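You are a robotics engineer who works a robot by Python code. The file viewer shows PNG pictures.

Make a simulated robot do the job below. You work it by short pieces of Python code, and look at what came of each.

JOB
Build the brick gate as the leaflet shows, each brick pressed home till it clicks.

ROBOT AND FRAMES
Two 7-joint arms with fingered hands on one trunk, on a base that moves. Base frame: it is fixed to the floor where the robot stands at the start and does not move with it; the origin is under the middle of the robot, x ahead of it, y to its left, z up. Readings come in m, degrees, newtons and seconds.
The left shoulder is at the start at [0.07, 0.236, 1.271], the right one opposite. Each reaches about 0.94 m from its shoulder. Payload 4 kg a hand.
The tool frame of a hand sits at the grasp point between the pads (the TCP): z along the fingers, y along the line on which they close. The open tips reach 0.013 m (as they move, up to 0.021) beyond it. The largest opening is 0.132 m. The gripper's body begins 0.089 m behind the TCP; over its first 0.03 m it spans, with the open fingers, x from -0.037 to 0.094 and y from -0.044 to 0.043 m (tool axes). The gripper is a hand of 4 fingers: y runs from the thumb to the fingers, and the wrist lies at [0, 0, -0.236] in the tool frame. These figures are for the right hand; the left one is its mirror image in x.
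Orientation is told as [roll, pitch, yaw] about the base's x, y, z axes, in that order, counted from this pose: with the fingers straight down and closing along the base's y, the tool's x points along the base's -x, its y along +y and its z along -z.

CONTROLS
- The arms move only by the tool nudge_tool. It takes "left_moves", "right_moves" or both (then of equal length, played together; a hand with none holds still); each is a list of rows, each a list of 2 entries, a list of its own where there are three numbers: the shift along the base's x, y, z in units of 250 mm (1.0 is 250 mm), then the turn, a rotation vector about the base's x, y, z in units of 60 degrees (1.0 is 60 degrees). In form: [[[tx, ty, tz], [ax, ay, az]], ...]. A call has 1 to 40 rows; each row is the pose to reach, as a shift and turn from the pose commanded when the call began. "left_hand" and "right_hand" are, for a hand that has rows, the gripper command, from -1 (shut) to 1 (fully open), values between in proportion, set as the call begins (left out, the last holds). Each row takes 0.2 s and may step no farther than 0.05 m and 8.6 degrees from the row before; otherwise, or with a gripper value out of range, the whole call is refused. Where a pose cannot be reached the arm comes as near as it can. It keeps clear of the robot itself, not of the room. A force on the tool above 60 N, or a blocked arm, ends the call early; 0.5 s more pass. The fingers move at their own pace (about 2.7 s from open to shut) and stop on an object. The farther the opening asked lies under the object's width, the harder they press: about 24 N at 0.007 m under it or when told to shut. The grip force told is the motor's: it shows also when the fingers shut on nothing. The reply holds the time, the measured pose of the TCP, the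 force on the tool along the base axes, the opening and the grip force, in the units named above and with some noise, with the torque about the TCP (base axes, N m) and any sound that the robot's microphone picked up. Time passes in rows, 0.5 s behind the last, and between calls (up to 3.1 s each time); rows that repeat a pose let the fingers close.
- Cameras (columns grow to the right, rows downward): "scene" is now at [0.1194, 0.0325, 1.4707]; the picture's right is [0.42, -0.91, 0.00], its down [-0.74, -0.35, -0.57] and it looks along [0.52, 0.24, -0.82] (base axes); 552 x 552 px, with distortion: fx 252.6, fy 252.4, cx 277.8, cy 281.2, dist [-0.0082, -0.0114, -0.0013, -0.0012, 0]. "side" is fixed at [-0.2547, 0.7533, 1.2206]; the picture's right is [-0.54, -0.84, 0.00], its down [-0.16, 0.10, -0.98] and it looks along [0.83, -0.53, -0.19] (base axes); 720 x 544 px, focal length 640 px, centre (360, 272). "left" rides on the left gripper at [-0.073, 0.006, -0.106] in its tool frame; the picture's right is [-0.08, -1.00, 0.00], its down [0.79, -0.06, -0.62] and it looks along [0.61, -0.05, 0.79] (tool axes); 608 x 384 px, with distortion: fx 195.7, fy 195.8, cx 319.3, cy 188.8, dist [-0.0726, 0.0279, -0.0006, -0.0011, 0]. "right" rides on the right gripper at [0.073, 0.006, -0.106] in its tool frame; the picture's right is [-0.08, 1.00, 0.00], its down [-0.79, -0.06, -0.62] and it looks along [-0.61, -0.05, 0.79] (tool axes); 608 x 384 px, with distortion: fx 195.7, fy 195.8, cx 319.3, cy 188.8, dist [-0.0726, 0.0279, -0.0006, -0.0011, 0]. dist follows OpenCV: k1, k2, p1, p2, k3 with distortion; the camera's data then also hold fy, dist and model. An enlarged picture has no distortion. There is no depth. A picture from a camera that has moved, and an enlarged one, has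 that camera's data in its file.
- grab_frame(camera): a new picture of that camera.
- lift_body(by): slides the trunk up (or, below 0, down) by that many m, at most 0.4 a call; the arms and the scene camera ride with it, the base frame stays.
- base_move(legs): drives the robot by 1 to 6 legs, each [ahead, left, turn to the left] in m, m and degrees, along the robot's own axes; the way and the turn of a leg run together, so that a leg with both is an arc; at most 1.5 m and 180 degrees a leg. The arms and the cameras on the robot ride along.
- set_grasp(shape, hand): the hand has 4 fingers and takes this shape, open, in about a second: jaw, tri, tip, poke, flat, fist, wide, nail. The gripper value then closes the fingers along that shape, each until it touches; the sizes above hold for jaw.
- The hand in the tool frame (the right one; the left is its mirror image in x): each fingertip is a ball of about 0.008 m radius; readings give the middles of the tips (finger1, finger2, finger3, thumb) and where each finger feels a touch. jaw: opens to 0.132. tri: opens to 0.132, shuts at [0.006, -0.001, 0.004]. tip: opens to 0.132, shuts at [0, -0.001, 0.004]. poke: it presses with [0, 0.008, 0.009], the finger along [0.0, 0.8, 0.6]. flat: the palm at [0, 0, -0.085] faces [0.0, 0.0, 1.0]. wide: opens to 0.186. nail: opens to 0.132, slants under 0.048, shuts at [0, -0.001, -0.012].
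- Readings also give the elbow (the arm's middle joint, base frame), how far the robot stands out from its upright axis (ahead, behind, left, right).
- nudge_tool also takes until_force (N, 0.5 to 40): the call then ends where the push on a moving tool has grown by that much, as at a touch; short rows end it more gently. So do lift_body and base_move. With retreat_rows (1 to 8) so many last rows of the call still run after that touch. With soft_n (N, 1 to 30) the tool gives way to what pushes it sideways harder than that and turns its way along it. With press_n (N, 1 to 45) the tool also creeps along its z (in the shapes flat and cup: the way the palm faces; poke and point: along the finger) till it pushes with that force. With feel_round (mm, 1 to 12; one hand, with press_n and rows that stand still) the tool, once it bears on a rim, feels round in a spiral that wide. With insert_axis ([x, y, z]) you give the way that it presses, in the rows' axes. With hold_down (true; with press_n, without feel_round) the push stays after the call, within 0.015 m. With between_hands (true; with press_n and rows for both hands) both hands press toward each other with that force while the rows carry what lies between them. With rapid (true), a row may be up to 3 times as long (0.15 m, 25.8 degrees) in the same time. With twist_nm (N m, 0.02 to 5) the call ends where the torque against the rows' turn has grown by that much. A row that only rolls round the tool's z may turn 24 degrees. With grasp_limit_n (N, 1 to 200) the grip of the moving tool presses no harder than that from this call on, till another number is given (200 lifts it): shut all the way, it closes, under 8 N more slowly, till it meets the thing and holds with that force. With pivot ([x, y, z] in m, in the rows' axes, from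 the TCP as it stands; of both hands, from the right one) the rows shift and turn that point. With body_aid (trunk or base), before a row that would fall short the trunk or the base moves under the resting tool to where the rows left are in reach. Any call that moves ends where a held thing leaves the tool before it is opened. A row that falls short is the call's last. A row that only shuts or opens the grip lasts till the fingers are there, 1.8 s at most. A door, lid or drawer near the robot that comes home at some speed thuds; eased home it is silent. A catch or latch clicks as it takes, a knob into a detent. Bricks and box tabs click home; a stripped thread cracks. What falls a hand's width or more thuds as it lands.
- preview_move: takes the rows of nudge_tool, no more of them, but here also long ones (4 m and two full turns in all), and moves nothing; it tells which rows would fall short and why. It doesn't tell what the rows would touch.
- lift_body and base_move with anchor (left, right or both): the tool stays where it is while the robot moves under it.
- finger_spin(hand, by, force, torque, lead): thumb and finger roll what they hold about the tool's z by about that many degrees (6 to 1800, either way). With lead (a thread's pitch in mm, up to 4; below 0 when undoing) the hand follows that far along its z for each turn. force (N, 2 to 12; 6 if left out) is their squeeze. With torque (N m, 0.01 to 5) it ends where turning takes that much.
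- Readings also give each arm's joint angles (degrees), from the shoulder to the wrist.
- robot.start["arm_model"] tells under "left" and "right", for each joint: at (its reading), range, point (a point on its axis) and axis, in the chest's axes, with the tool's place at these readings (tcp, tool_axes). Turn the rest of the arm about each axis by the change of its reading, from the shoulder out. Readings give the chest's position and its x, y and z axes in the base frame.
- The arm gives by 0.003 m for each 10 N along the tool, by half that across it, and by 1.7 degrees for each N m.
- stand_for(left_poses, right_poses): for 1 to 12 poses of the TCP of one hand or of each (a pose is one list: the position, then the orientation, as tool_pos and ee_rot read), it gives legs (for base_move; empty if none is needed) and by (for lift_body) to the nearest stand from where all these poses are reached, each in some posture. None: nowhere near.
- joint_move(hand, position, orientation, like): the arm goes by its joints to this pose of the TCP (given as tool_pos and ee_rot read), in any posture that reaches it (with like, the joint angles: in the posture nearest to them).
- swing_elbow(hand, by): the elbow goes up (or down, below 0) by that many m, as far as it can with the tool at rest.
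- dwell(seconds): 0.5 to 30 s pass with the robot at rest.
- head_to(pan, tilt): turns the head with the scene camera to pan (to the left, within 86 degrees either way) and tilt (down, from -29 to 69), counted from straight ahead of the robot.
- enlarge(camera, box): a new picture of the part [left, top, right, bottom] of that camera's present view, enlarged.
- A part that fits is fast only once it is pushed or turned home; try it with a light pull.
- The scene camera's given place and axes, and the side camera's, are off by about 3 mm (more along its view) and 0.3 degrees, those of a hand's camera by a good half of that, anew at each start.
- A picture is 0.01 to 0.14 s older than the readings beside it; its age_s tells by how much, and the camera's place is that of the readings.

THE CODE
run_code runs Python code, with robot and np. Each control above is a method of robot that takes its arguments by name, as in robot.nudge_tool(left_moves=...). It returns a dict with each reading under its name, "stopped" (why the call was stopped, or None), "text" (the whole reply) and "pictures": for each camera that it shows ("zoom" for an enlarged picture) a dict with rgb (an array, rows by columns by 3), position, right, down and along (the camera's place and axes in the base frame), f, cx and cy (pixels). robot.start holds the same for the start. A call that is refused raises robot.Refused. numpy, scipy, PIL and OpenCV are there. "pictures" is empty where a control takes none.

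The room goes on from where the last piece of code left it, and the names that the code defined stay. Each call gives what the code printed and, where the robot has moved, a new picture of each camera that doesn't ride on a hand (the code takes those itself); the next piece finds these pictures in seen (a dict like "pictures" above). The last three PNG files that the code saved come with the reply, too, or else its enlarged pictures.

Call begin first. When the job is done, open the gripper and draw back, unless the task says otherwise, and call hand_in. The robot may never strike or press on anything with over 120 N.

Request:
begin()

```text
The code runs in /workdir/runs/start0.
time_s: 0.0
left_tool_pos: [0.4138, 0.3778, 1.1238]
left_ee_rot: [-0.1, 0.1, -0.1]
left_force: [-0.6, 0.1, -0.7]
left_wrist_torque: [0.0, 0.02, -0.03]
left_gripper_width: 0.1316
left_gripper_force: 0.0
left_shape: jaw
left_fingertips: [[-0.0227, 0.0738, 0.0048], [0.0004, 0.0746, 0.0048], [0.0236, 0.0746, 0.0046], [0.0004, -0.0758, 0.0031]]
left_joint angles: [-11.3, 130.0, 18.6, 122.5, -69.2, 34.0, -130.3]
left_elbow: [0.1443, 0.4921, 1.4902]
right_tool_pos: [0.4115, -0.0008, 1.2117]
right_ee_rot: [0.0, 0.0, 0.0]
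right_force: [-0.3, 0.7, 0.2]
right_wrist_torque: [0.0, 0.02, 0.0]
right_gripper_width: 0.132
right_gripper_force: 0.0
right_shape: jaw
right_fingertips: [[0.0228, 0.0745, 0.0047], [0.0004, 0.0741, 0.0045], [-0.0231, 0.0744, 0.0058], [0.0001, -0.075, 0.004]]
right_joint angles: [134.0, 13.3, -95.0, 104.9, -83.7, 42.5, 92.2]
right_elbow: [0.32, -0.2848, 1.5102]
trunk travel left (down, up): [-0.75, 0.19]
robot x, y, heading: [-0.0013, 0.0026, 0.1]
stands out: [0.514, 0.288, 0.582, 0.338]
chest position: [0.0035, 0.0015, 1.2724]
chest axes: [[1.0, 0.0, -0.0028], [0.0, 1.0, -0.0014], [0.0028, 0.0014, 1.0]]
head pan, tilt: [25.0, 55.0]
at 0 s; pictures: scene, side
```

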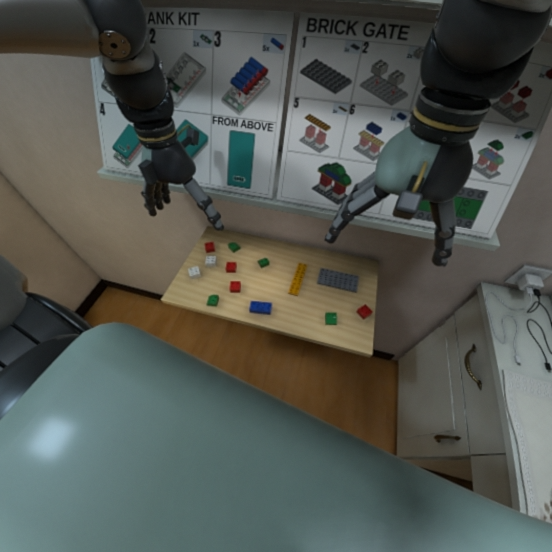

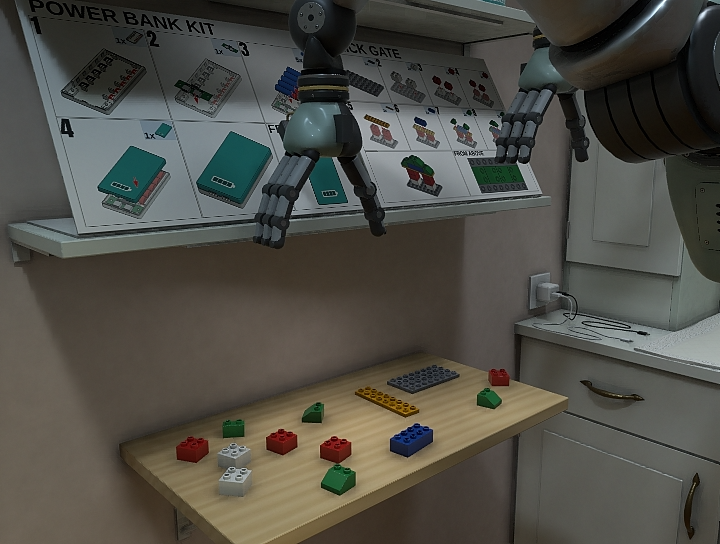

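```python
import json
print({k:(v if k not in('pictures',) else list(v.keys())) for k,v in robot.start.items() if k!='text'})
for k,v in robot.start['pictures'].items():
    print(k,{a:(b if a!='rgb' else b.shape) for a,b in v.items()})
r=robot.enlarge(camera='scene',box=[160,210,400,370])
r=robot.enlarge(camera='side',box=[330,20,560,220])
r=robot.enlarge(camera='side',box=[160,340,530,520])
```

```text
{'stopped': None, 'time_s': 0.0, 'left_tool_pos': [0.4138, 0.3778, 1.1238], 'left_ee_rot': [-0.1, 0.1, -0.1], 'left_force': [-0.6, 0.1, -0.7], 'left_wrist_torque': [0.0, 0.02, -0.03], 'left_gripper_width': 0.1316, 'left_gripper_force': 0.0, 'left_shape': 'jaw', 'left_fingertips': [[-0.0227, 0.0738, 0.0048], [0.0004, 0.0746, 0.0048], [0.0236, 0.0746, 0.0046], [0.0004, -0.0758, 0.0031]], 'left_joint angles': [-11.3, 130.0, 18.6, 122.5, -69.2, 34.0, -130.3], 'left_elbow': [0.1443, 0.4921, 1.4902], 'right_tool_pos': [0.4115, -0.0008, 1.2117], 'right_ee_rot': [0.0, 0.0, 0.0], 'right_force': [-0.3, 0.7, 0.2], 'right_wrist_torque': [0.0, 0.02, 0.0], 'right_gripper_width': 0.132, 'right_gripper_force': 0.0, 'right_shape': 'jaw', 'right_fingertips': [[0.0228, 0.0745, 0.0047], [0.0004, 0.0741, 0.0045], [-0.0231, 0.0744, 0.0058], [0.0001, -0.075, 0.004]], 'right_joint angles': [134.0, 13.3, -95.0, 104.9, -83.7, 42.5, 92.2], 'right_elbow': [0.32, -0.2848, 1.5102], 'trunk travel left (down, up)': [-0.75, 0.19], 'robot x, y, heading': [-0.0013, 0.0026, 0.1], 'stands out': [0.514, 0.288, 0.582, 0.338], 'chest position': [0.0035, 0.0015, 1.2724], 'chest axes': [[1.0, 0.0, -0.0028], [0.0, 1.0, -0.0014], [0.0028, 0.0014, 1.0]], 'head pan, tilt': [25.0, 55.0], 'pictures': ['scene', 'right', 'left', 'side'], 'arm_model': {'left': {'at': [-11.27, 129.96, 18.59, 122.51, -69.25, 33.99, -130.33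], 'range': [[-66.0, 170.0], [-23.0, 147.0], [-147.0, 147.0], [2.0, 144.0], [-84.0, 84.0], [-115.0, 115.0], [-172.0, 172.0]], 'point': [[0.0665, 0.1605, 0.0007], [0.0665, 0.2338, 0.0008], [0.0794, 0.3135, 0.0666], [0.1401, 0.4933, 0.2219], [0.3722, 0.3464, 0.1579], [0.4059, 0.3749, 0.093], [0.4061, 0.375, 0.038]], 'axis': [[0.0, -1.0, -0.0014], [0.9813, 0.0003, -0.1927], [-0.1238, -0.7656, -0.6313], [0.1728, 0.6098, -0.7735], [-0.6295, -0.5356, -0.5629], [-0.6472, 0.7623, -0.0016], [-0.0046, -0.0018, 1.0]], 'slides': [False, False, False, False, False, False, False], 'tcp': [0.407, 0.3754, -0.1433], 'tool_axes': [[-1.0, 0.0, -0.0046], [0.0, 1.0, 0.0018], [0.0046, 0.0018, -1.0]]}, 'right': {'at': [133.99, 13.29, -94.96, 104.89, -83.66, 42.55, 92.17], 'range': [[-66.0, 170.0], [-23.0, 147.0], [-147.0, 147.0], [2.0, 144.0], [-84.0, 84.0], [-115.0, 115.0], [-172.0, 172.0]], 'point': [[0.0665, -0.164, 0.0002], [0.0665, -0.2373, 0.0001], [0.1393, -0.2613, 0.0707], [0.3161, -0.287, 0.2386], [0.3496, -0.0071, 0.2379], [0.403, -0.0049, 0.1804], [0.4033, -0.0048, 0.1254]], 'axis': [[0.0, -1.0, -0.0014], [0.6965, 0.001, -0.7176], [0.6984, -0.2308, 0.6775], [-0.6796, 0.0831, 0.7289], [0.7326, 0.026, 0.6801], [-0.0377, 0.9993, 0.0024], [0.0053, 0.0026, -1.0]], 'slides': [False, False, False, False, False, False, False], 'tcp': [0.4042, -0.0043, -0.056], 'tool_axes': [[-1.0, 0.0001, -0.0053], [0.0001, 1.0, 0.0026], [0.0053, 0.0026, -1.0]]}}}
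scene {'position': array([0.1194, 0.0325, 1.4707]), 'right': array([ 4.231e-01, -9.061e-01,  1.000e-04]), 'down': array([-0.7435, -0.3472, -0.5716]), 'along': array([ 0.5179,  0.2418, -0.8206]), 'f': 252.6, 'cx': 277.8, 'cy': 281.2, 'fy': 252.4, 'dist': array([-0.0082, -0.0114, -0.0013, -0.0012,  0.    ]), 'model': 'radial', 'age_s': 0.048, 'rgb': (552, 552, 3)}
right {'position': array([0.3382, 0.005 , 1.3182]), 'right': array([ 7.620e-02,  9.971e-01, -8.000e-04]), 'down': array([ 0.7855, -0.0596,  0.6159]), 'along': array([ 0.6141, -0.0475, -0.7878]), 'f': 195.7, 'cx': 319.3, 'cy': 188.8, 'fy': 195.8, 'dist': array([-0.0726,  0.0279, -0.0006, -0.0011,  0.    ]), 'model': 'radial', 'age_s': 0.044, 'rgb': (384, 608, 3)}
left {'position': array([0.4868, 0.3846, 1.2307]), 'right': array([ 7.80e-02, -9.97e-01,  5.00e-04]), 'down': array([-0.7835, -0.061 ,  0.6183]), 'along': array([-0.6164, -0.0485, -0.7859]), 'f': 195.7, 'cx': 319.3, 'cy': 188.8, 'fy': 195.8, 'dist': array([-0.0726,  0.0279, -0.0006, -0.0011,  0.    ]), 'model': 'radial', 'age_s': 0.031, 'rgb': (384, 608, 3)}
side {'position': array([-0.2547,  0.7533,  1.2206]), 'right': array([-0.5374, -0.8433,  0.    ]), 'down': array([-0.1599,  0.1019, -0.9819]), 'along': array([ 0.8281, -0.5276, -0.1896]), 'f': 639.7, 'cx': 360.0, 'cy': 272.0, 'age_s': 0.047, 'rgb': (544, 720, 3)}
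at 0 s; pictures: 002_zoom.png, 003_zoom.png, 004_zoom.png
```

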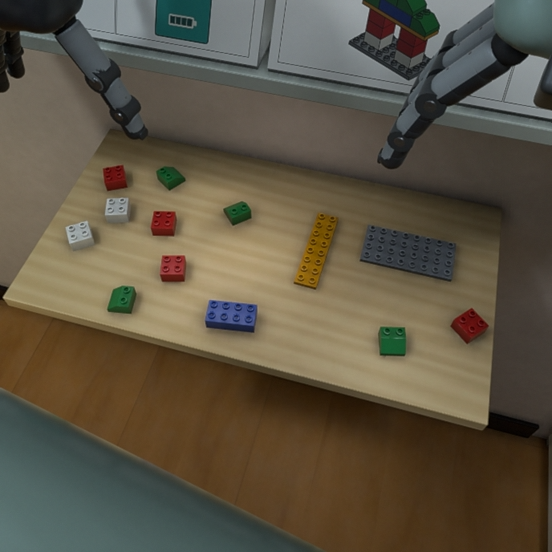

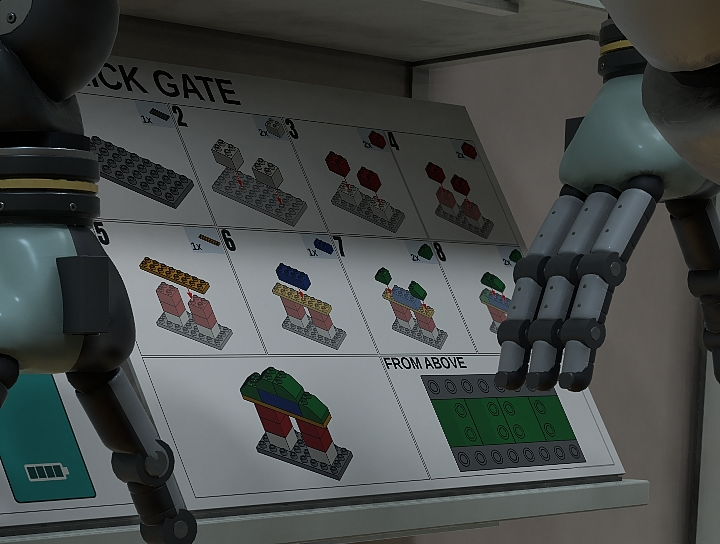

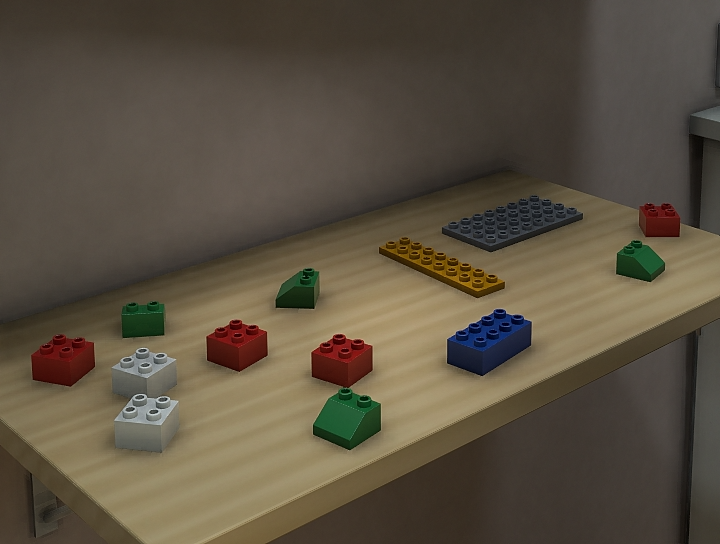

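```python
import cv2
from PIL import Image
from scipy.spatial.transform import Rotation as Rot
np.set_printoptions(precision=4,suppress=True,linewidth=160)
def Kof(p):
    return np.array([[p['f'],0,p['cx']],[0,p.get('fy',p['f']),p['cy']],[0,0,1.]])
def ray(p,u,v):
    d=np.array(p.get('dist',np.zeros(5)),float)
    xy=cv2.undistortPointsIter(np.array([[[u,v]]],float),Kof(p),d,None,None,(3,50,1e-9))[0,0]
    r=np.array(p['right'])*xy[0]+np.array(p['down'])*xy[1]+np.array(p['along'])
    return np.array(p['position'],float),r/np.linalg.norm(r)
def onz(p,u,v,z):
    o,r=ray(p,u,v); return o+r*(z-o[2])/r[2]
def proj(p,X):
    X=np.atleast_2d(np.array(X,float))
    R=np.array([p['right'],p['down'],p['along']],float)
    c=(X-np.array(p['position']))@R.T
    d=np.array(p.get('dist',np.zeros(5)),float)
    uv,_=cv2.projectPoints(c.reshape(-1,1,3),np.zeros(3),np.zeros(3),Kof(p),d)
    return uv.reshape(-1,2)
def tri(obs):
    A=np.zeros((3,3));b=np.zeros(3)
    rs=[ray(*o) for o in obs]
    for o,r in rs:
        M=np.eye(3)-np.outer(r,r);A+=M;b+=M@o
    X=np.linalg.solve(A,b)
    return X,[np.linalg.norm(np.cross(X-o,r)) for o,r in rs]
S=robot.start['pictures']
sc,sd=S['scene'],S['side']
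print('table near right',tri([(sc,373,355),(sd,567,399)]))
print('table far left',tri([(sc,208,227),(sd,120,446)]))
print('table far right',tri([(sc,380,259),(sd,421,353)]))
print('blue',tri([(sc,261,306),(sd,411,432)]))
print('shelf right',tri([(sc,499,244),(sd,550,198)]))
print('shelf left',tri([(sc,98,171),(sd,60,241)]))
Image.fromarray(S['right']['rgb']).save('r.png');Image.fromarray(S['left']['rgb']).save('l.png')
```

```text
table near right (array([ 0.432 , -0.1065,  0.7969]), [np.float64(0.000687328189038144), np.float64(0.0006873281890380767)])
table far left (array([0.6631, 0.582 , 0.7948]), [np.float64(0.0008388231744695312), np.float64(0.0008388231744698956)])
table far right (array([ 0.7753, -0.0528,  0.7966]), [np.float64(0.004021588890120666), np.float64(0.004021588890120814)])
blue (array([0.4283, 0.2311, 0.8215]), [np.float64(0.0003658192325591095), np.float64(0.0003658192325591042)])
shelf right (array([ 0.5826, -0.2063,  1.1294]), [np.float64(0.0023964884326729084), np.float64(0.0023964884326730072)])
shelf left (array([0.4468, 0.6643, 1.1277]), [np.float64(0.0014137238588945167), np.float64(0.0014137238588945089)])
at 0 s; pictures: r.png, l.png
```

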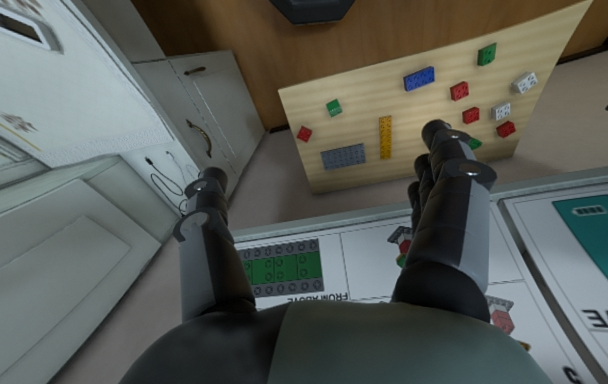

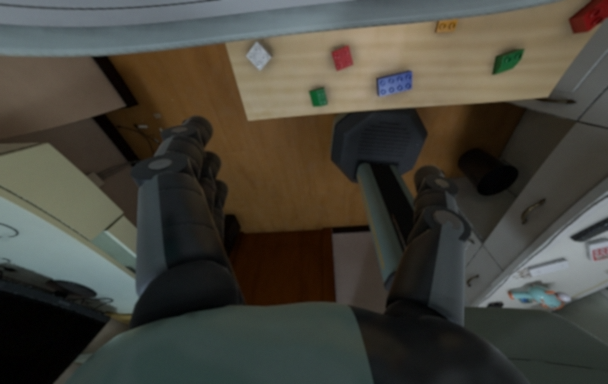

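```python
ims=[]
for pan,tilt in [(-45,35),(0,20),(60,35)]:
    r=robot.head_to(pan=pan,tilt=tilt)
    p=r['pictures'].get('scene') or robot.grab_frame(camera='scene')['pictures']['scene']
    Image.fromarray(p['rgb']).save(f'h{pan}.png')
print(r['text'])
```

```text
time_s: 5.0
left_tool_pos: [0.4141, 0.3779, 1.1235]
left_ee_rot: [-0.1, 0.1, -0.1]
left_force: [-1.0, 0.7, 0.6]
left_wrist_torque: [0.0, -0.03, 0.01]
left_gripper_width: 0.1316
left_gripper_force: 0.1
left_shape: jaw
left_fingertips: [[-0.0227, 0.0738, 0.0048], [0.0004, 0.0746, 0.0048], [0.0236, 0.0746, 0.0046], [0.0004, -0.0758, 0.0031]]
left_joint angles: [-11.4, 130.0, 18.6, 122.4, -69.2, 34.0, -130.4]
left_elbow: [0.1447, 0.4954, 1.4943]
right_tool_pos: [0.4117, -0.0009, 1.2117]
right_ee_rot: [-0.1, 0.1, 0.0]
right_force: [0.3, 0.2, -0.1]
right_wrist_torque: [-0.01, -0.02, 0.04]
right_gripper_width: 0.132
right_gripper_force: 0.1
right_shape: jaw
right_fingertips: [[0.0228, 0.0745, 0.0047], [0.0004, 0.0741, 0.0045], [-0.0231, 0.0744, 0.0058], [0.0001, -0.075, 0.004]]
right_joint angles: [134.0, 13.2, -95.0, 104.8, -83.7, 42.6, 92.0]
right_elbow: [0.3217, -0.2832, 1.5071]
trunk travel left (down, up): [-0.75, 0.19]
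robot x, y, heading: [-0.0013, 0.0026, 0.1]
stands out: [0.514, 0.288, 0.582, 0.338]
chest position: [0.0035, 0.0015, 1.2724]
chest axes: [[1.0, 0.0, -0.0028], [0.0, 1.0, -0.0014], [0.0028, 0.0014, 1.0]]
head pan, tilt: [59.9, 35.0]
at 5 s; pictures: scene, side, h-45.png, h0.png, h60.png
```

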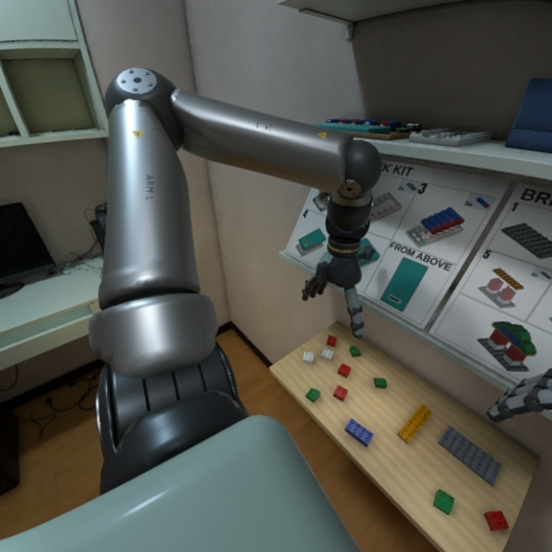

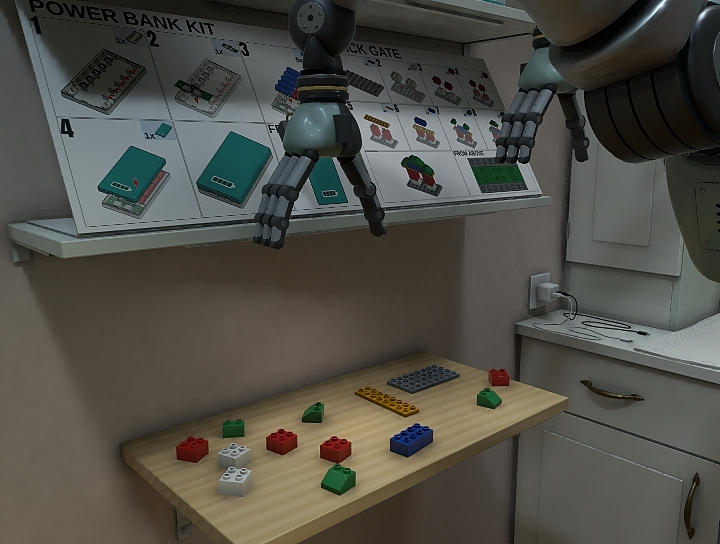

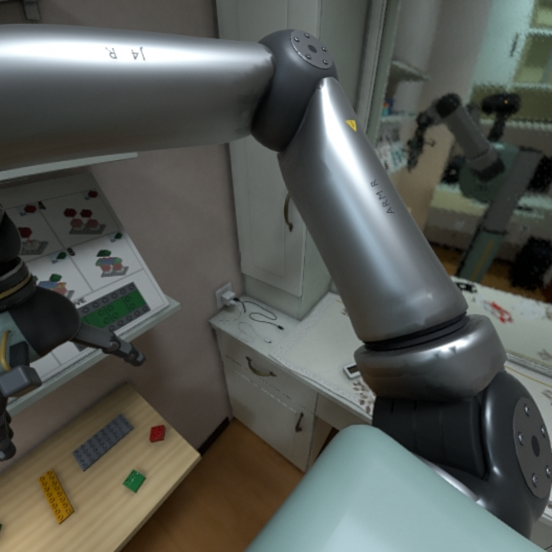

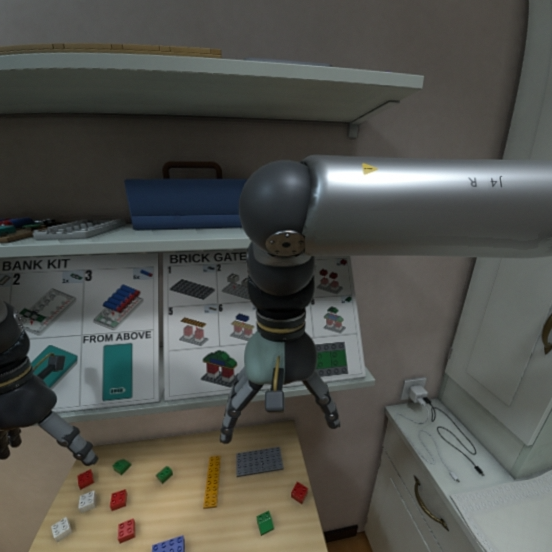

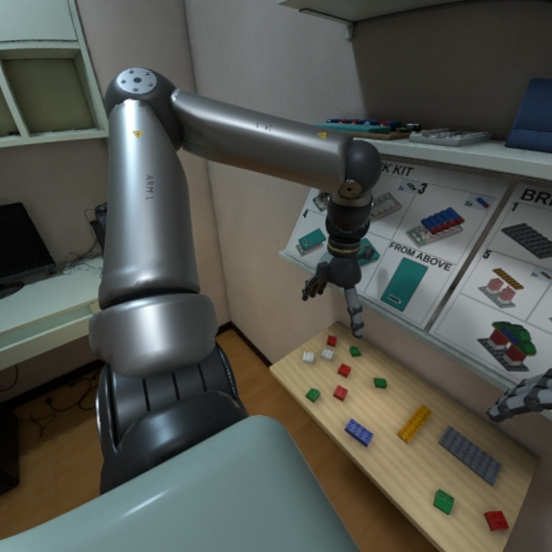

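```python
R0=np.diag([-1.,1,-1])
def rpy2R(rpy): return Rot.from_euler('xyz',rpy,degrees=True).as_matrix()@R0
def R2rpy(R): return Rot.from_matrix(R@R0).as_euler('xyz',degrees=True)
ST={}
def upd(r):
    for k,v in r.items():
        if k not in('pictures','text'): ST[k]=v
    return r
upd(r)
def pose(h): return np.array(ST[h+'_tool_pos']),rpy2R(ST[h+'_ee_rot'])
def brief(r,hs=('left','right')):
    for h in hs:
        if h+'_tool_pos' in r:
            print(h,'pos',r[h+'_tool_pos'],'rot',r[h+'_ee_rot'],'F',r[h+'_force'],'T',r[h+'_wrist_torque'],'w',r[h+'_gripper_width'],'gf',r[h+'_gripper_force'],'elbow',r[h+'_elbow'])
    known=('time_s','left_','right_','trunk travel','robot x','stands out','chest','head pan')
    ex=[l for l in r['text'].split('\n') if not l.startswith(known) or 'touch' in l or 'mean' in l]
    print('t',r.get('time_s'),'stopped',r['stopped'],ex)
def mkrows(dp,rv,step=0.03,astep=6,n=None):
    dp=np.array(dp,float);rv=np.array(rv,float)
    if n is None: n=max(1,int(np.ceil(max(np.linalg.norm(dp)/step,np.linalg.norm(rv)/astep))))
    return [[list(dp*(i+1)/n/0.25),list(rv*(i+1)/n/60)] for i in range(n)]
def delta(h,p,R=None):
    p0,Rc=pose(h)
    dp=np.zeros(3) if p is None else np.array(p)-p0
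    if R is None: rv=np.zeros(3)
    else:
        if np.shape(R)==(3,): R=rpy2R(R)
        rv=Rot.from_matrix(R@Rc.T).as_rotvec(degrees=True)
    return dp,rv
def nud(h,rows,grip=None,quiet=False,**kw):
    a={h+'_moves':rows}
    if grip is not None: a[h+'_hand']=grip
    r=upd(robot.nudge_tool(**a,**kw))
    if not quiet or r['stopped']: brief(r,(h,))
    return r
def goto(h,p,R=None,step=0.03,astep=6,hold=0,**kw):
    dp,rv=delta(h,p,R)
    rows=mkrows(dp,rv,step,astep)
    rows+= [rows[-1]]*hold
    return nud(h,rows,**kw)
def rel(h,dp,rv=(0,0,0),step=0.03,astep=6,hold=0,**kw):
    rows=mkrows(dp,rv,step,astep); rows+=[rows[-1]]*hold
    return nud(h,rows,**kw)
def prev(h,p,R=None):
    dp,rv=delta(h,p,R)
    r=robot.preview_move(**{h+'_moves':mkrows(dp,rv)})
    print(r['text'])
    return r
def grab(c): return robot.grab_frame(camera=c)['pictures'][c]
def zoom(c,box): return robot.enlarge(camera=c,box=[int(round(b)) for b in box])['pictures']['zoom']
def save(p,n): Image.fromarray(p['rgb'] if isinstance(p,dict) else p).save(n)
prev('right',[0.33,-0.2,1.12])
r=goto('right',[0.33,-0.2,1.12])
r=upd(robot.head_to(pan=0,tilt=25))
```

```text
every row is in reach
right fingertips at the last pose, as now bent (base frame): [[0.305, -0.127, 1.116], [0.328, -0.127, 1.116], [0.351, -0.127, 1.116], [0.328, -0.276, 1.117]]
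right pos [0.3286, -0.2021, 1.1196] rot [0.0, 0.0, 0.0] F [-0.2, -0.1, 0.0] T [-0.01, 0.01, -0.02] w 0.132 gf 0.1 elbow [0.2532, -0.4882, 1.4286]
t 7.3 stopped None ["right joints allow a turn about the tool's z of: [70.0, -260.0]"]
at 9 s; pictures: scene, side
```

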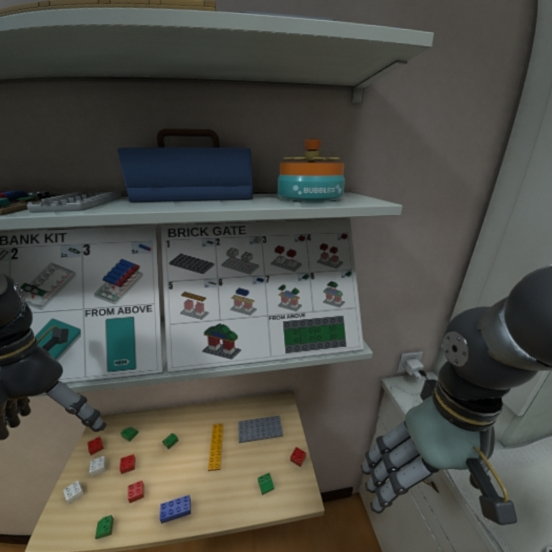

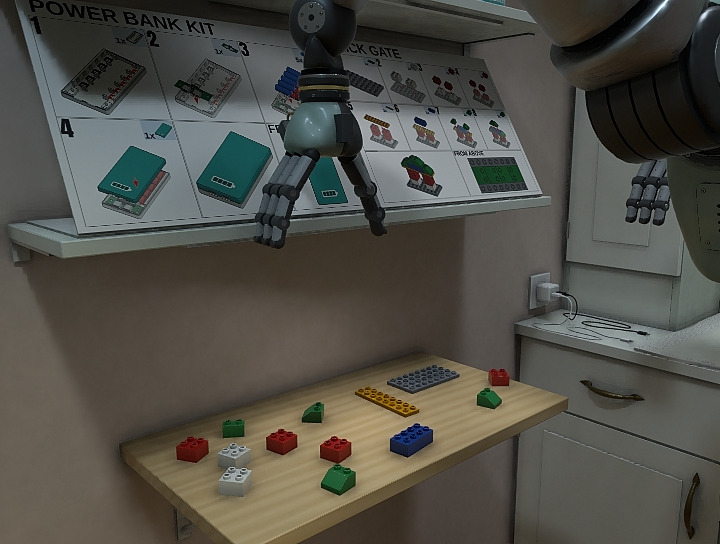

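```python
a=zoom('scene',[162,222,266,326]);b=zoom('scene',[258,222,362,326]);c=zoom('scene',[190,290,360,380])
```

```text
at 9 s; pictures: 016_zoom.png, 017_zoom.png, 018_zoom.png
```

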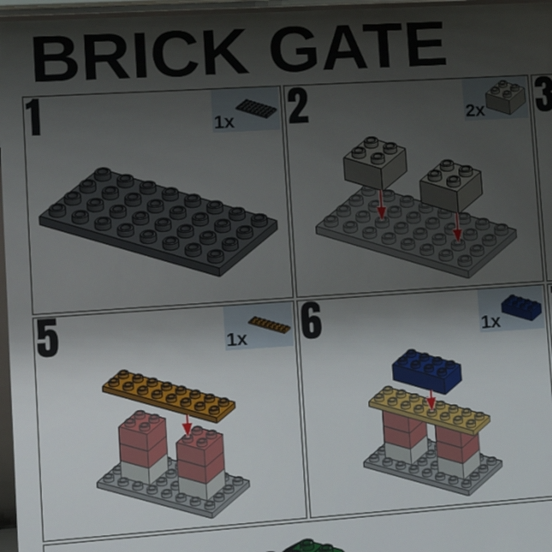

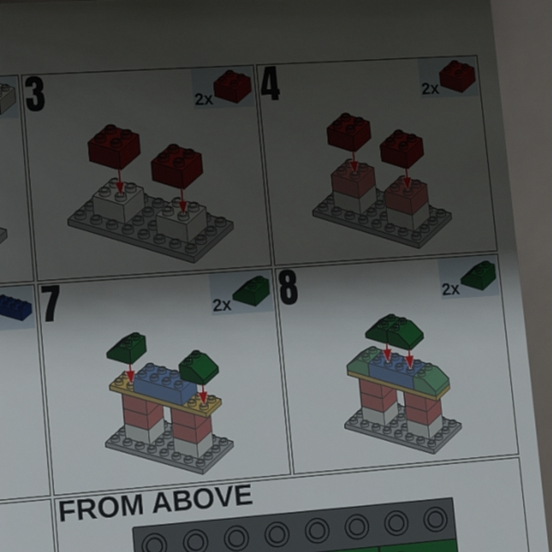

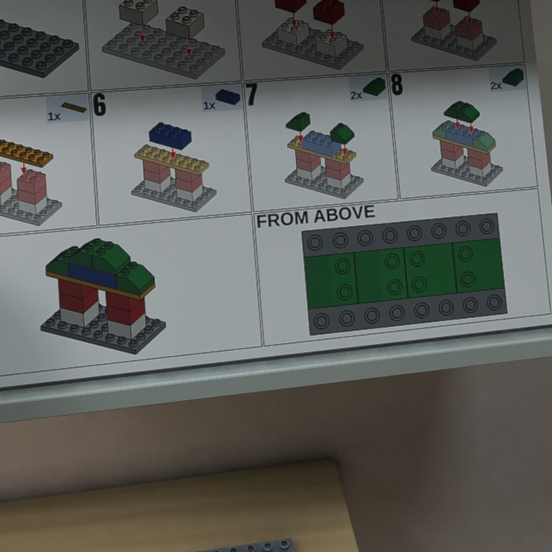

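```python
def zs(c,box,n,gain=1.0):
    p=zoom(c,box); im=np.clip(p['rgb'].astype(float)*gain,0,255).astype(np.uint8)
    Image.fromarray(im).resize((im.shape[1]*3//2,im.shape[0]*3//2),Image.LANCZOS).save(n); return p
a=zs('scene',[264,234,312,282],'a.png',2.2);b=zs('scene',[172,280,220,328],'b.png',1.6);c=zs('scene',[198,316,246,364],'c.png',1.8)
```

```text
at 9 s; pictures: a.png, b.png, c.png
```

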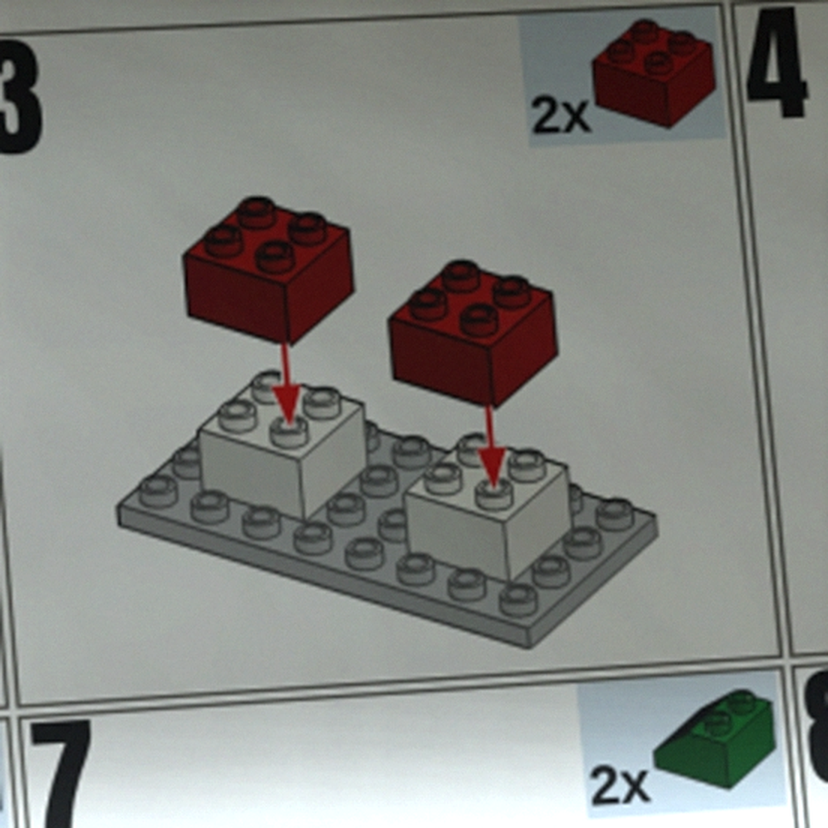

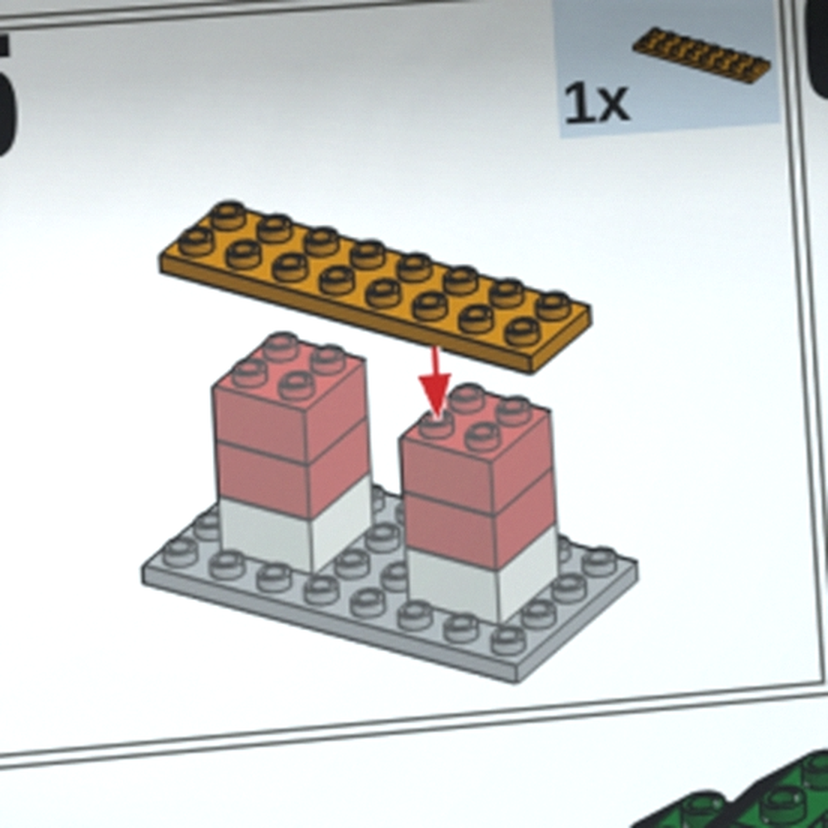

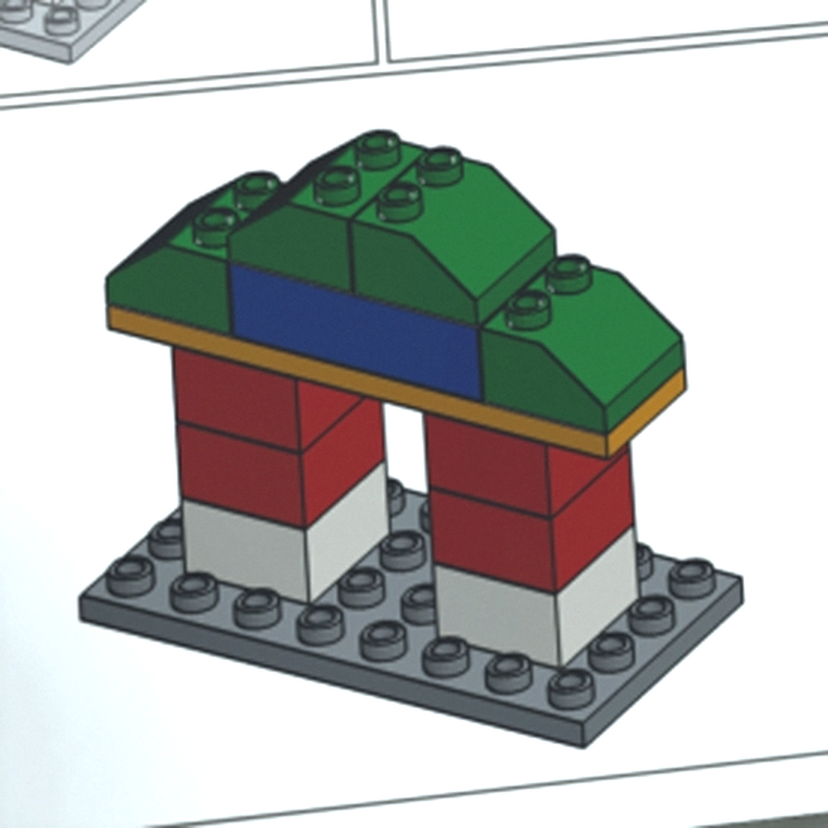

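```python
a=zs('scene',[216,236,264,284],'a2.png',2.0);b=zs('scene',[266,274,314,322],'b2.png',1.6);c=zs('scene',[310,270,358,318],'c2.png',1.8)
```

```text
at 9 s; pictures: a2.png, b2.png, c2.png
```

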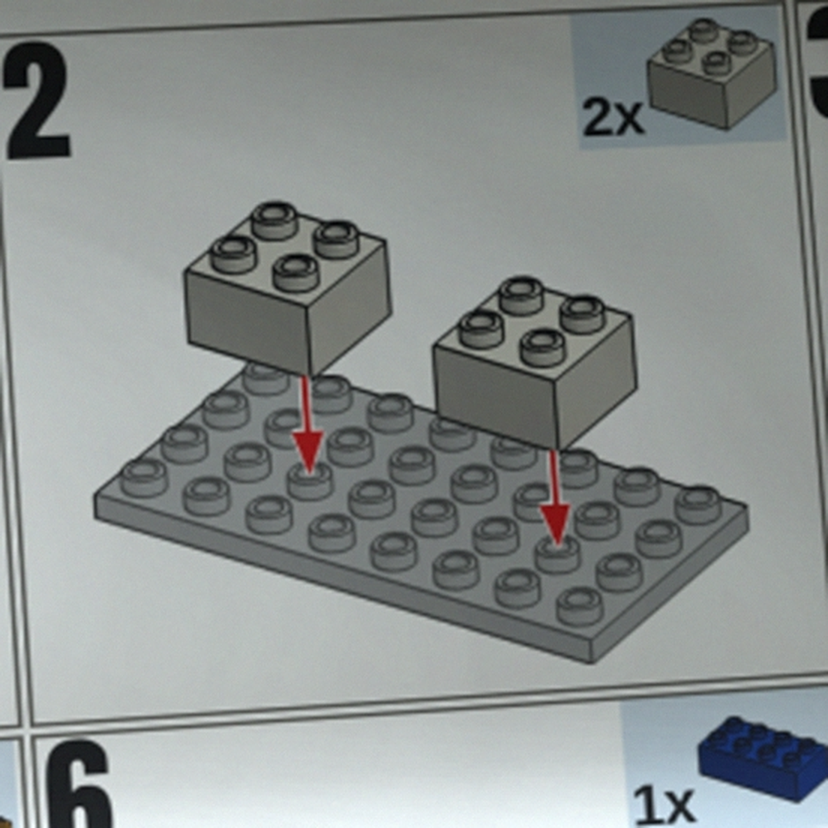

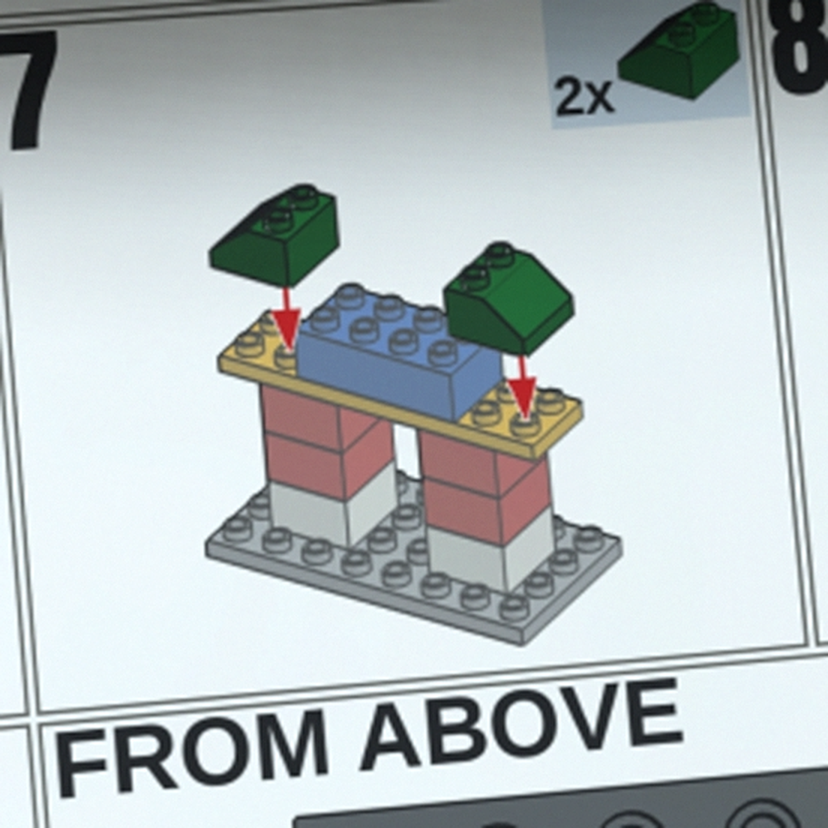

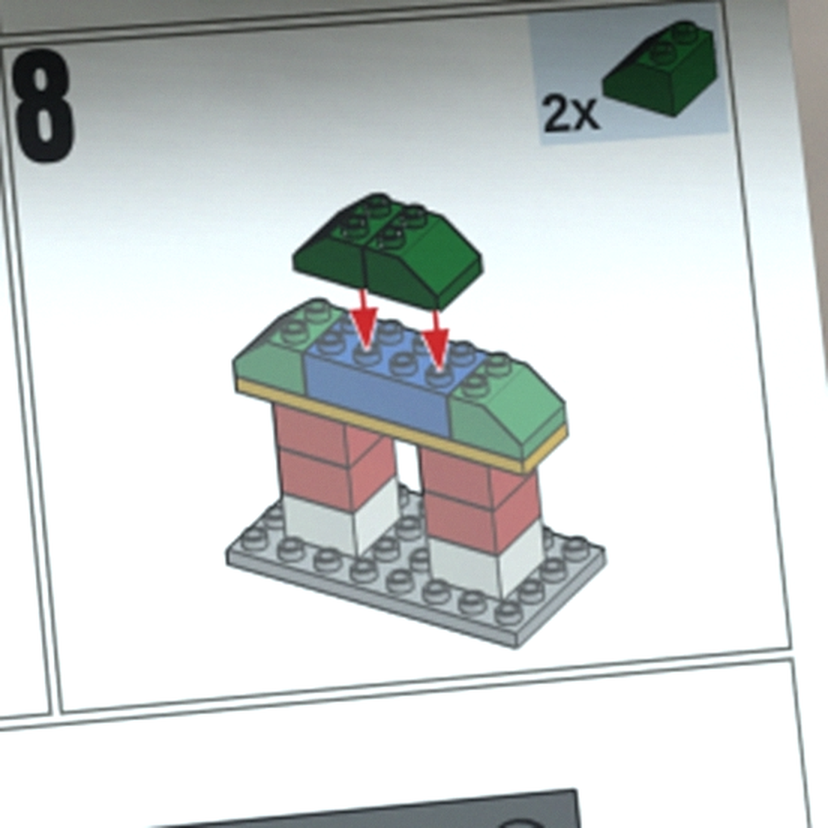

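```python
r=upd(robot.head_to(pan=20,tilt=55))
P=grab('scene')
print(proj(P,[[0.62,0.07,0.8],[0.55,0.45,0.8]]))
za=zoom('scene',[150,215,250,315]);zb=zoom('scene',[215,230,315,330]);zc=zoom('scene',[280,235,380,335])
for z in(za,zb,zc): print({a:b for a,b in z.items() if a!='rgb'})
```

```text
[[316.9945 277.0641]
 [203.8128 261.9291]]
{'position': array([0.1214, 0.0252, 1.4702]), 'right': array([ 0.3412, -0.94  , -0.0005]), 'down': array([-0.771 , -0.2796, -0.5721]), 'along': array([ 0.5377,  0.1956, -0.8202]), 'f': 1390.3, 'cx': 704.7, 'cy': 364.7, 'age_s': 0.021}
{'position': array([0.1214, 0.0252, 1.4702]), 'right': array([ 0.3412, -0.94  , -0.0005]), 'down': array([-0.771 , -0.2796, -0.5721]), 'along': array([ 0.5377,  0.1956, -0.8202]), 'f': 1391.7, 'cx': 346.3, 'cy': 282.2, 'age_s': 0.021}
{'position': array([0.1214, 0.0252, 1.4702]), 'right': array([ 0.3412, -0.94  , -0.0005]), 'down': array([-0.771 , -0.2796, -0.5721]), 'along': array([ 0.5377,  0.1956, -0.8202]), 'f': 1387.4, 'cx': -12.2, 'cy': 254.2, 'age_s': 0.021}
at 10 s; pictures: scene, side, 027_zoom.png, 028_zoom.png, 029_zoom.png
```

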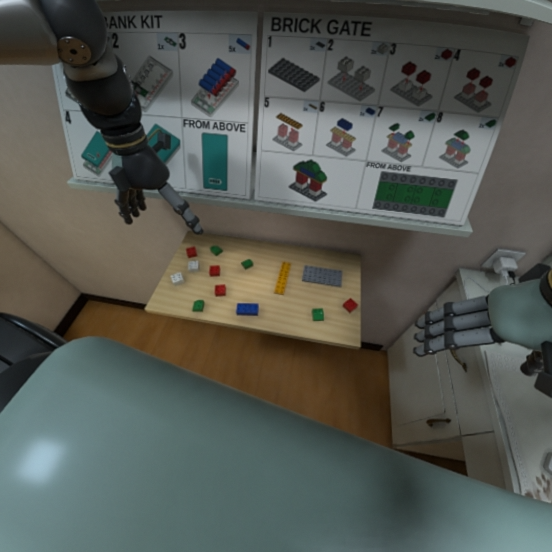

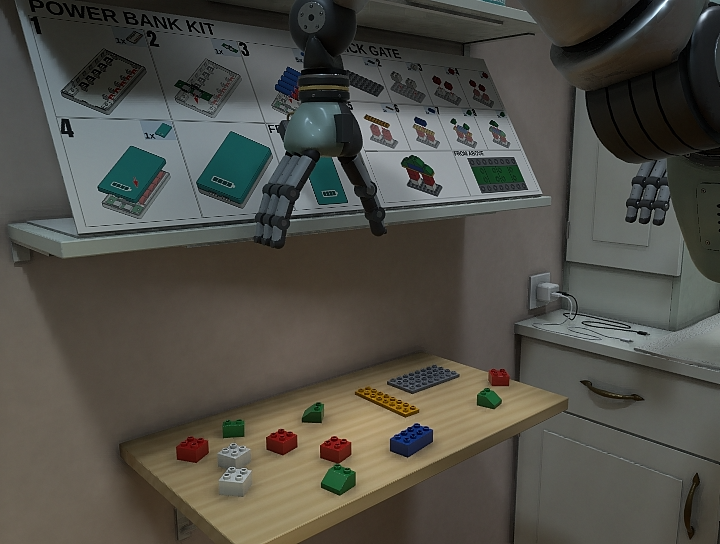

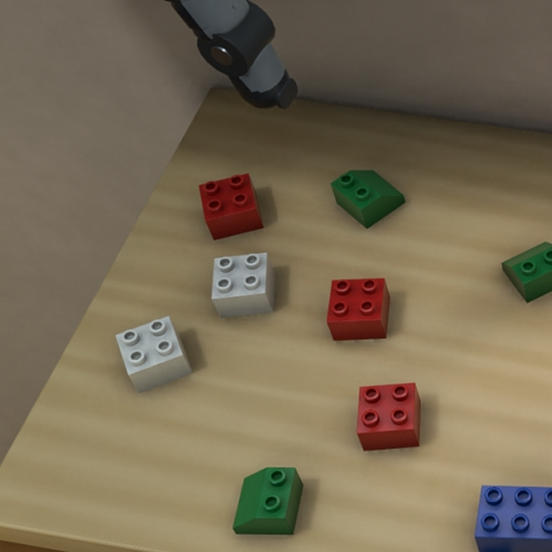

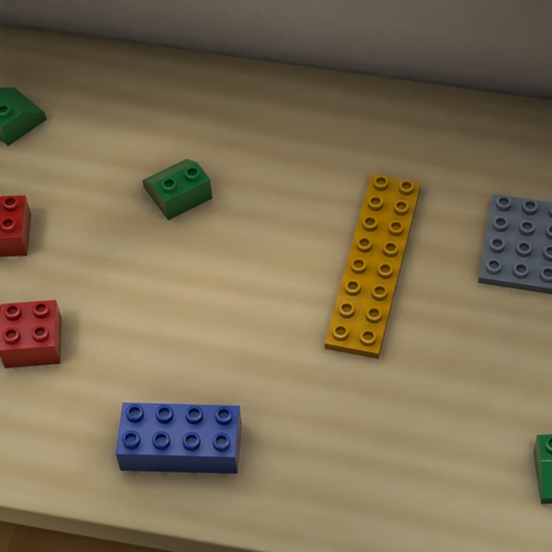

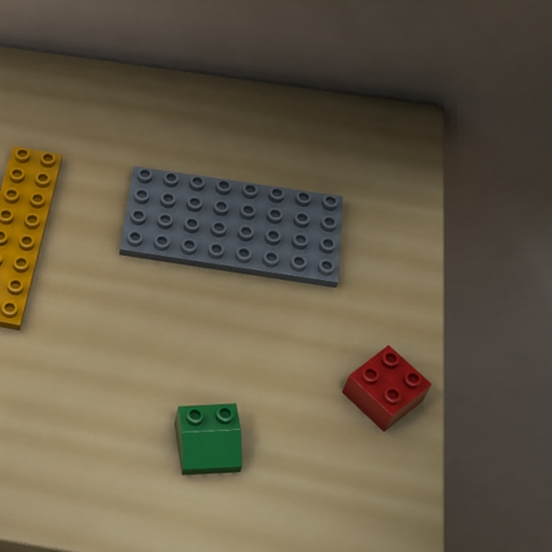

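```python
ZT=0.796
zb_=ZT+0.0192+0.004; zp_=ZT+0.0064+0.004
def pts(p,l,z): return np.array([onz(p,u,v,z) for u,v in l])
raw={'R1':(za,[(211,188),(236,180),(240,198),(214,205)],zb_),
'W1':(za,[(226,263),(252,260),(251,281),(224,284)],zb_),
'W2':(za,[(130,337),(157,327),(164,346),(137,357)],zb_),
'R2':(za,[(342,286),(368,286),(366,307),(339,307)],zb_),
'R3':(za,[(372,394),(400,392),(399,416),(370,417)],zb_),
'G1':(za,[(347,179),(362,192)],zb_),
'G2':(za,[(278,476),(272,502)],zb_),
'G3':(zb,[(169,184),(192,173)],zb_),
'B':(zb,[(134,413),(223,414),(221,441),(131,439)],zb_),
'Y':(zb,[(381,183),(407,186),(368,337),(341,332)],zp_),
'P':(zc,[(145,174),(330,201),(326,266),(135,237)],zp_),
'G4':(zc,[(195,416),(225,413)],zb_),
'R4':(zc,[(391,358),(412,379),(392,394),(371,374)],zb_)}
e0=np.array([0.5826,-0.2063]);e1=np.array([0.4468,0.6643]);tv=(e1-e0)/np.linalg.norm(e1-e0);tu=np.array([tv[1],-tv[0]])
print('wall heading',np.degrees(np.arctan2(tu[1],tu[0])))
for k,(p,l,z) in raw.items():
    X=pts(p,l,z);c=X.mean(0)
    d=np.roll(X,-1,0)-X
    print(k,c,'len',np.linalg.norm(d,axis=1)*1000,'ang',np.degrees(np.arctan2(d[:,1],d[:,0])).round(1),'under shelf',((c[:2]-e0)@tu).round(3))
print('table front',(np.array([0.432,-0.1065])-e0)@tu)
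s1=zoom('side',[0,200,140,306]);s2=zoom('side',[470,160,570,236])
```

```text
wall heading 8.865802265401559
R1 [0.5692 0.5068 0.8192] len [15.866  16.0128 16.1082 14.8919] ang [ -45.  -140.3  131.    38.5] under shelf 0.097
W1 [0.5166 0.4662 0.8192] len [15.3906 16.2865 15.8103 16.178 ] ang [ -61.4 -151.6  118.2   27. ] under shelf 0.038
W2 [0.4536 0.4889 0.8192] len [15.7538 15.3558 15.7902 15.978 ] ang [ -42.9 -132.5  139.4   47.4] under shelf -0.02
R2 [0.5237 0.3923 0.8192] len [15.4584 15.7059 15.8787 15.6849] ang [ -70.1 -156.4  109.9   22.1] under shelf 0.034
R3 [0.4616 0.3392 0.8192] len [15.6463 16.1346 16.0673 15.4083] ang [ -65.1 -154.9  112.3   23.6] under shelf -0.035
G1 [0.6021 0.4338 0.8192] len [15.4995 15.4995] ang [-114.9   65.1] under shelf 0.118
G2 [0.3929 0.3698 0.8192] len [16.043 16.043] ang [-161.4   18.6] under shelf -0.099
G3 [0.5857 0.3002 0.8192] len [15.7522 15.7522] ang [-37.4 142.6] under shelf 0.081
B [0.4295 0.233  0.8192] len [47.6775 16.3151 47.6724 15.7333] ang [ -70.8 -160.9  108.5   19.2] under shelf -0.084
Y [0.5796 0.1739 0.8064] len [ 16.0261 112.2416  15.6563 111.1297] ang [ -78.5 -172.8   97.5    7.4] under shelf 0.056
P [0.6303 0.0551 0.8064] len [111.4465  48.0551 111.4254  47.9298] ang [ -80.7 -170.8   99.2    9.2] under shelf 0.087
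G4 [0.491  0.0346 0.8192] len [16.1432 16.1432] ang [-63.7 116.3] under shelf -0.053
R4 [ 0.547  -0.0514  0.8192] len [15.9639 15.3519 15.4032 15.9685] ang [-125.2  146.7   57.   -31.3] under shelf -0.011
table front -0.13341939175770545
at 10 s; pictures: 031_zoom.png, 032_zoom.png
```

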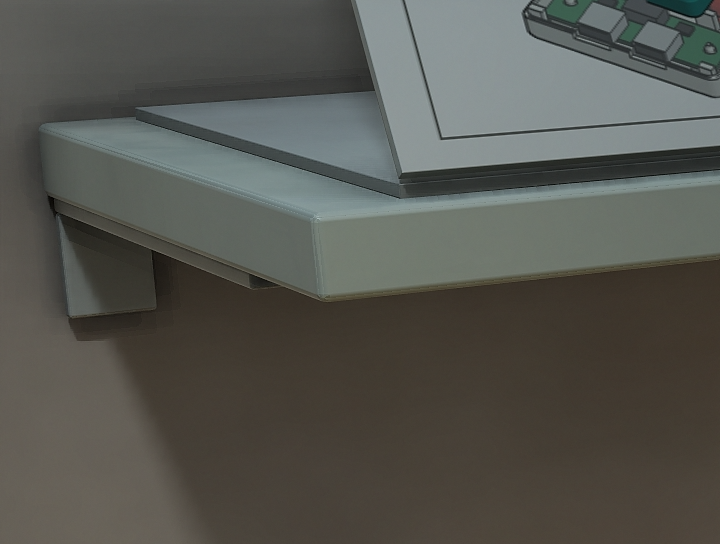

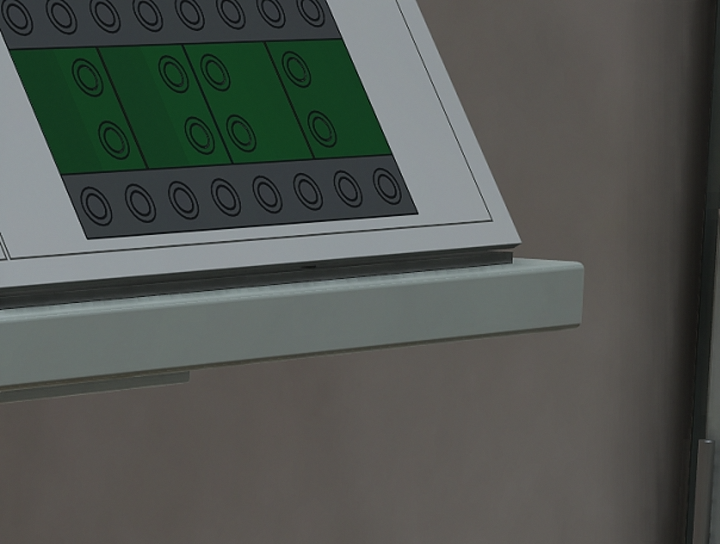

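```python
zl=zoom('scene',[50,160,100,210]);zr=zoom('scene',[440,205,490,255])
print('counter corner',tri([(P,458,272),(sd,515,324)]))
AM=robot.start['arm_model']
def fk(h,q=None,chest=None):
    m=AM[h]; q=ST[h+'_joint angles'] if q is None else q
    pts_=[np.array(p,float) for p in m['point']]+[np.array(m['tcp'],float)]
    ax=[np.array(a,float) for a in m['axis']]
    TA=np.array(m['tool_axes'],float)
    Rt=np.eye(3)
    for i in range(7):
        Rm=Rot.from_rotvec(ax[i]/np.linalg.norm(ax[i])*np.radians(q[i]-m['at'][i])).as_matrix()
        for j in range(i+1,8): pts_[j]=pts_[i]+Rm@(pts_[j]-pts_[i])
        for j in range(i+1,7): ax[j]=Rm@ax[j]
        Rt=Rm@Rt
    C=np.array(ST['chest axes']).T;c=np.array(ST['chest position'] if chest is None else chest)
    return np.array([c+C@p for p in pts_]),C@Rt@TA.T,[C@a for a in ax]
print(fk('left')[0]);print(fk('right')[0],pose('right'))
print(proj(sd,fk('left')[0]))
```

```text
counter corner (array([ 0.8022, -0.3675,  0.8026]), [np.float64(0.0031279423148878028), np.float64(0.0031279423148877755)])
[[0.0691 0.1602 1.2703]
 [0.0691 0.2335 1.2703]
 [0.0822 0.3132 1.3361]
 [0.1434 0.493  1.4913]
 [0.3759 0.3469 1.4268]
 [0.4093 0.3756 1.3619]
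 [0.4093 0.3756 1.3069]
 [0.4095 0.3759 1.1256]]
[[ 0.0691 -0.1643  1.2699]
 [ 0.0691 -0.2376  1.2698]
 [ 0.1181 -0.3185  1.3137]
 [ 0.2527 -0.4877  1.4292]
 [ 0.2792 -0.2071  1.4209]
 [ 0.3253 -0.204   1.3574]
 [ 0.3254 -0.204   1.3024]
 [ 0.3258 -0.2038  1.121 ]] (array([ 0.3285, -0.202 ,  1.1197]), array([[-1.    ,  0.    , -0.0017],
       [ 0.    ,  1.    ,  0.    ],
       [ 0.0017,  0.    , -1.    ]]))
[[ 724.9811   91.8429]
 [ 677.2797   87.6475]
 [ 608.5364   -5.3769]
 [ 368.6366 -275.7592]
 [ 363.5045  -44.1846]
 [ 326.069    21.0459]
 [ 326.5153   71.7557]
 [ 327.7495  229.1683]]
at 10 s; pictures: 033_zoom.png, 034_zoom.png
```

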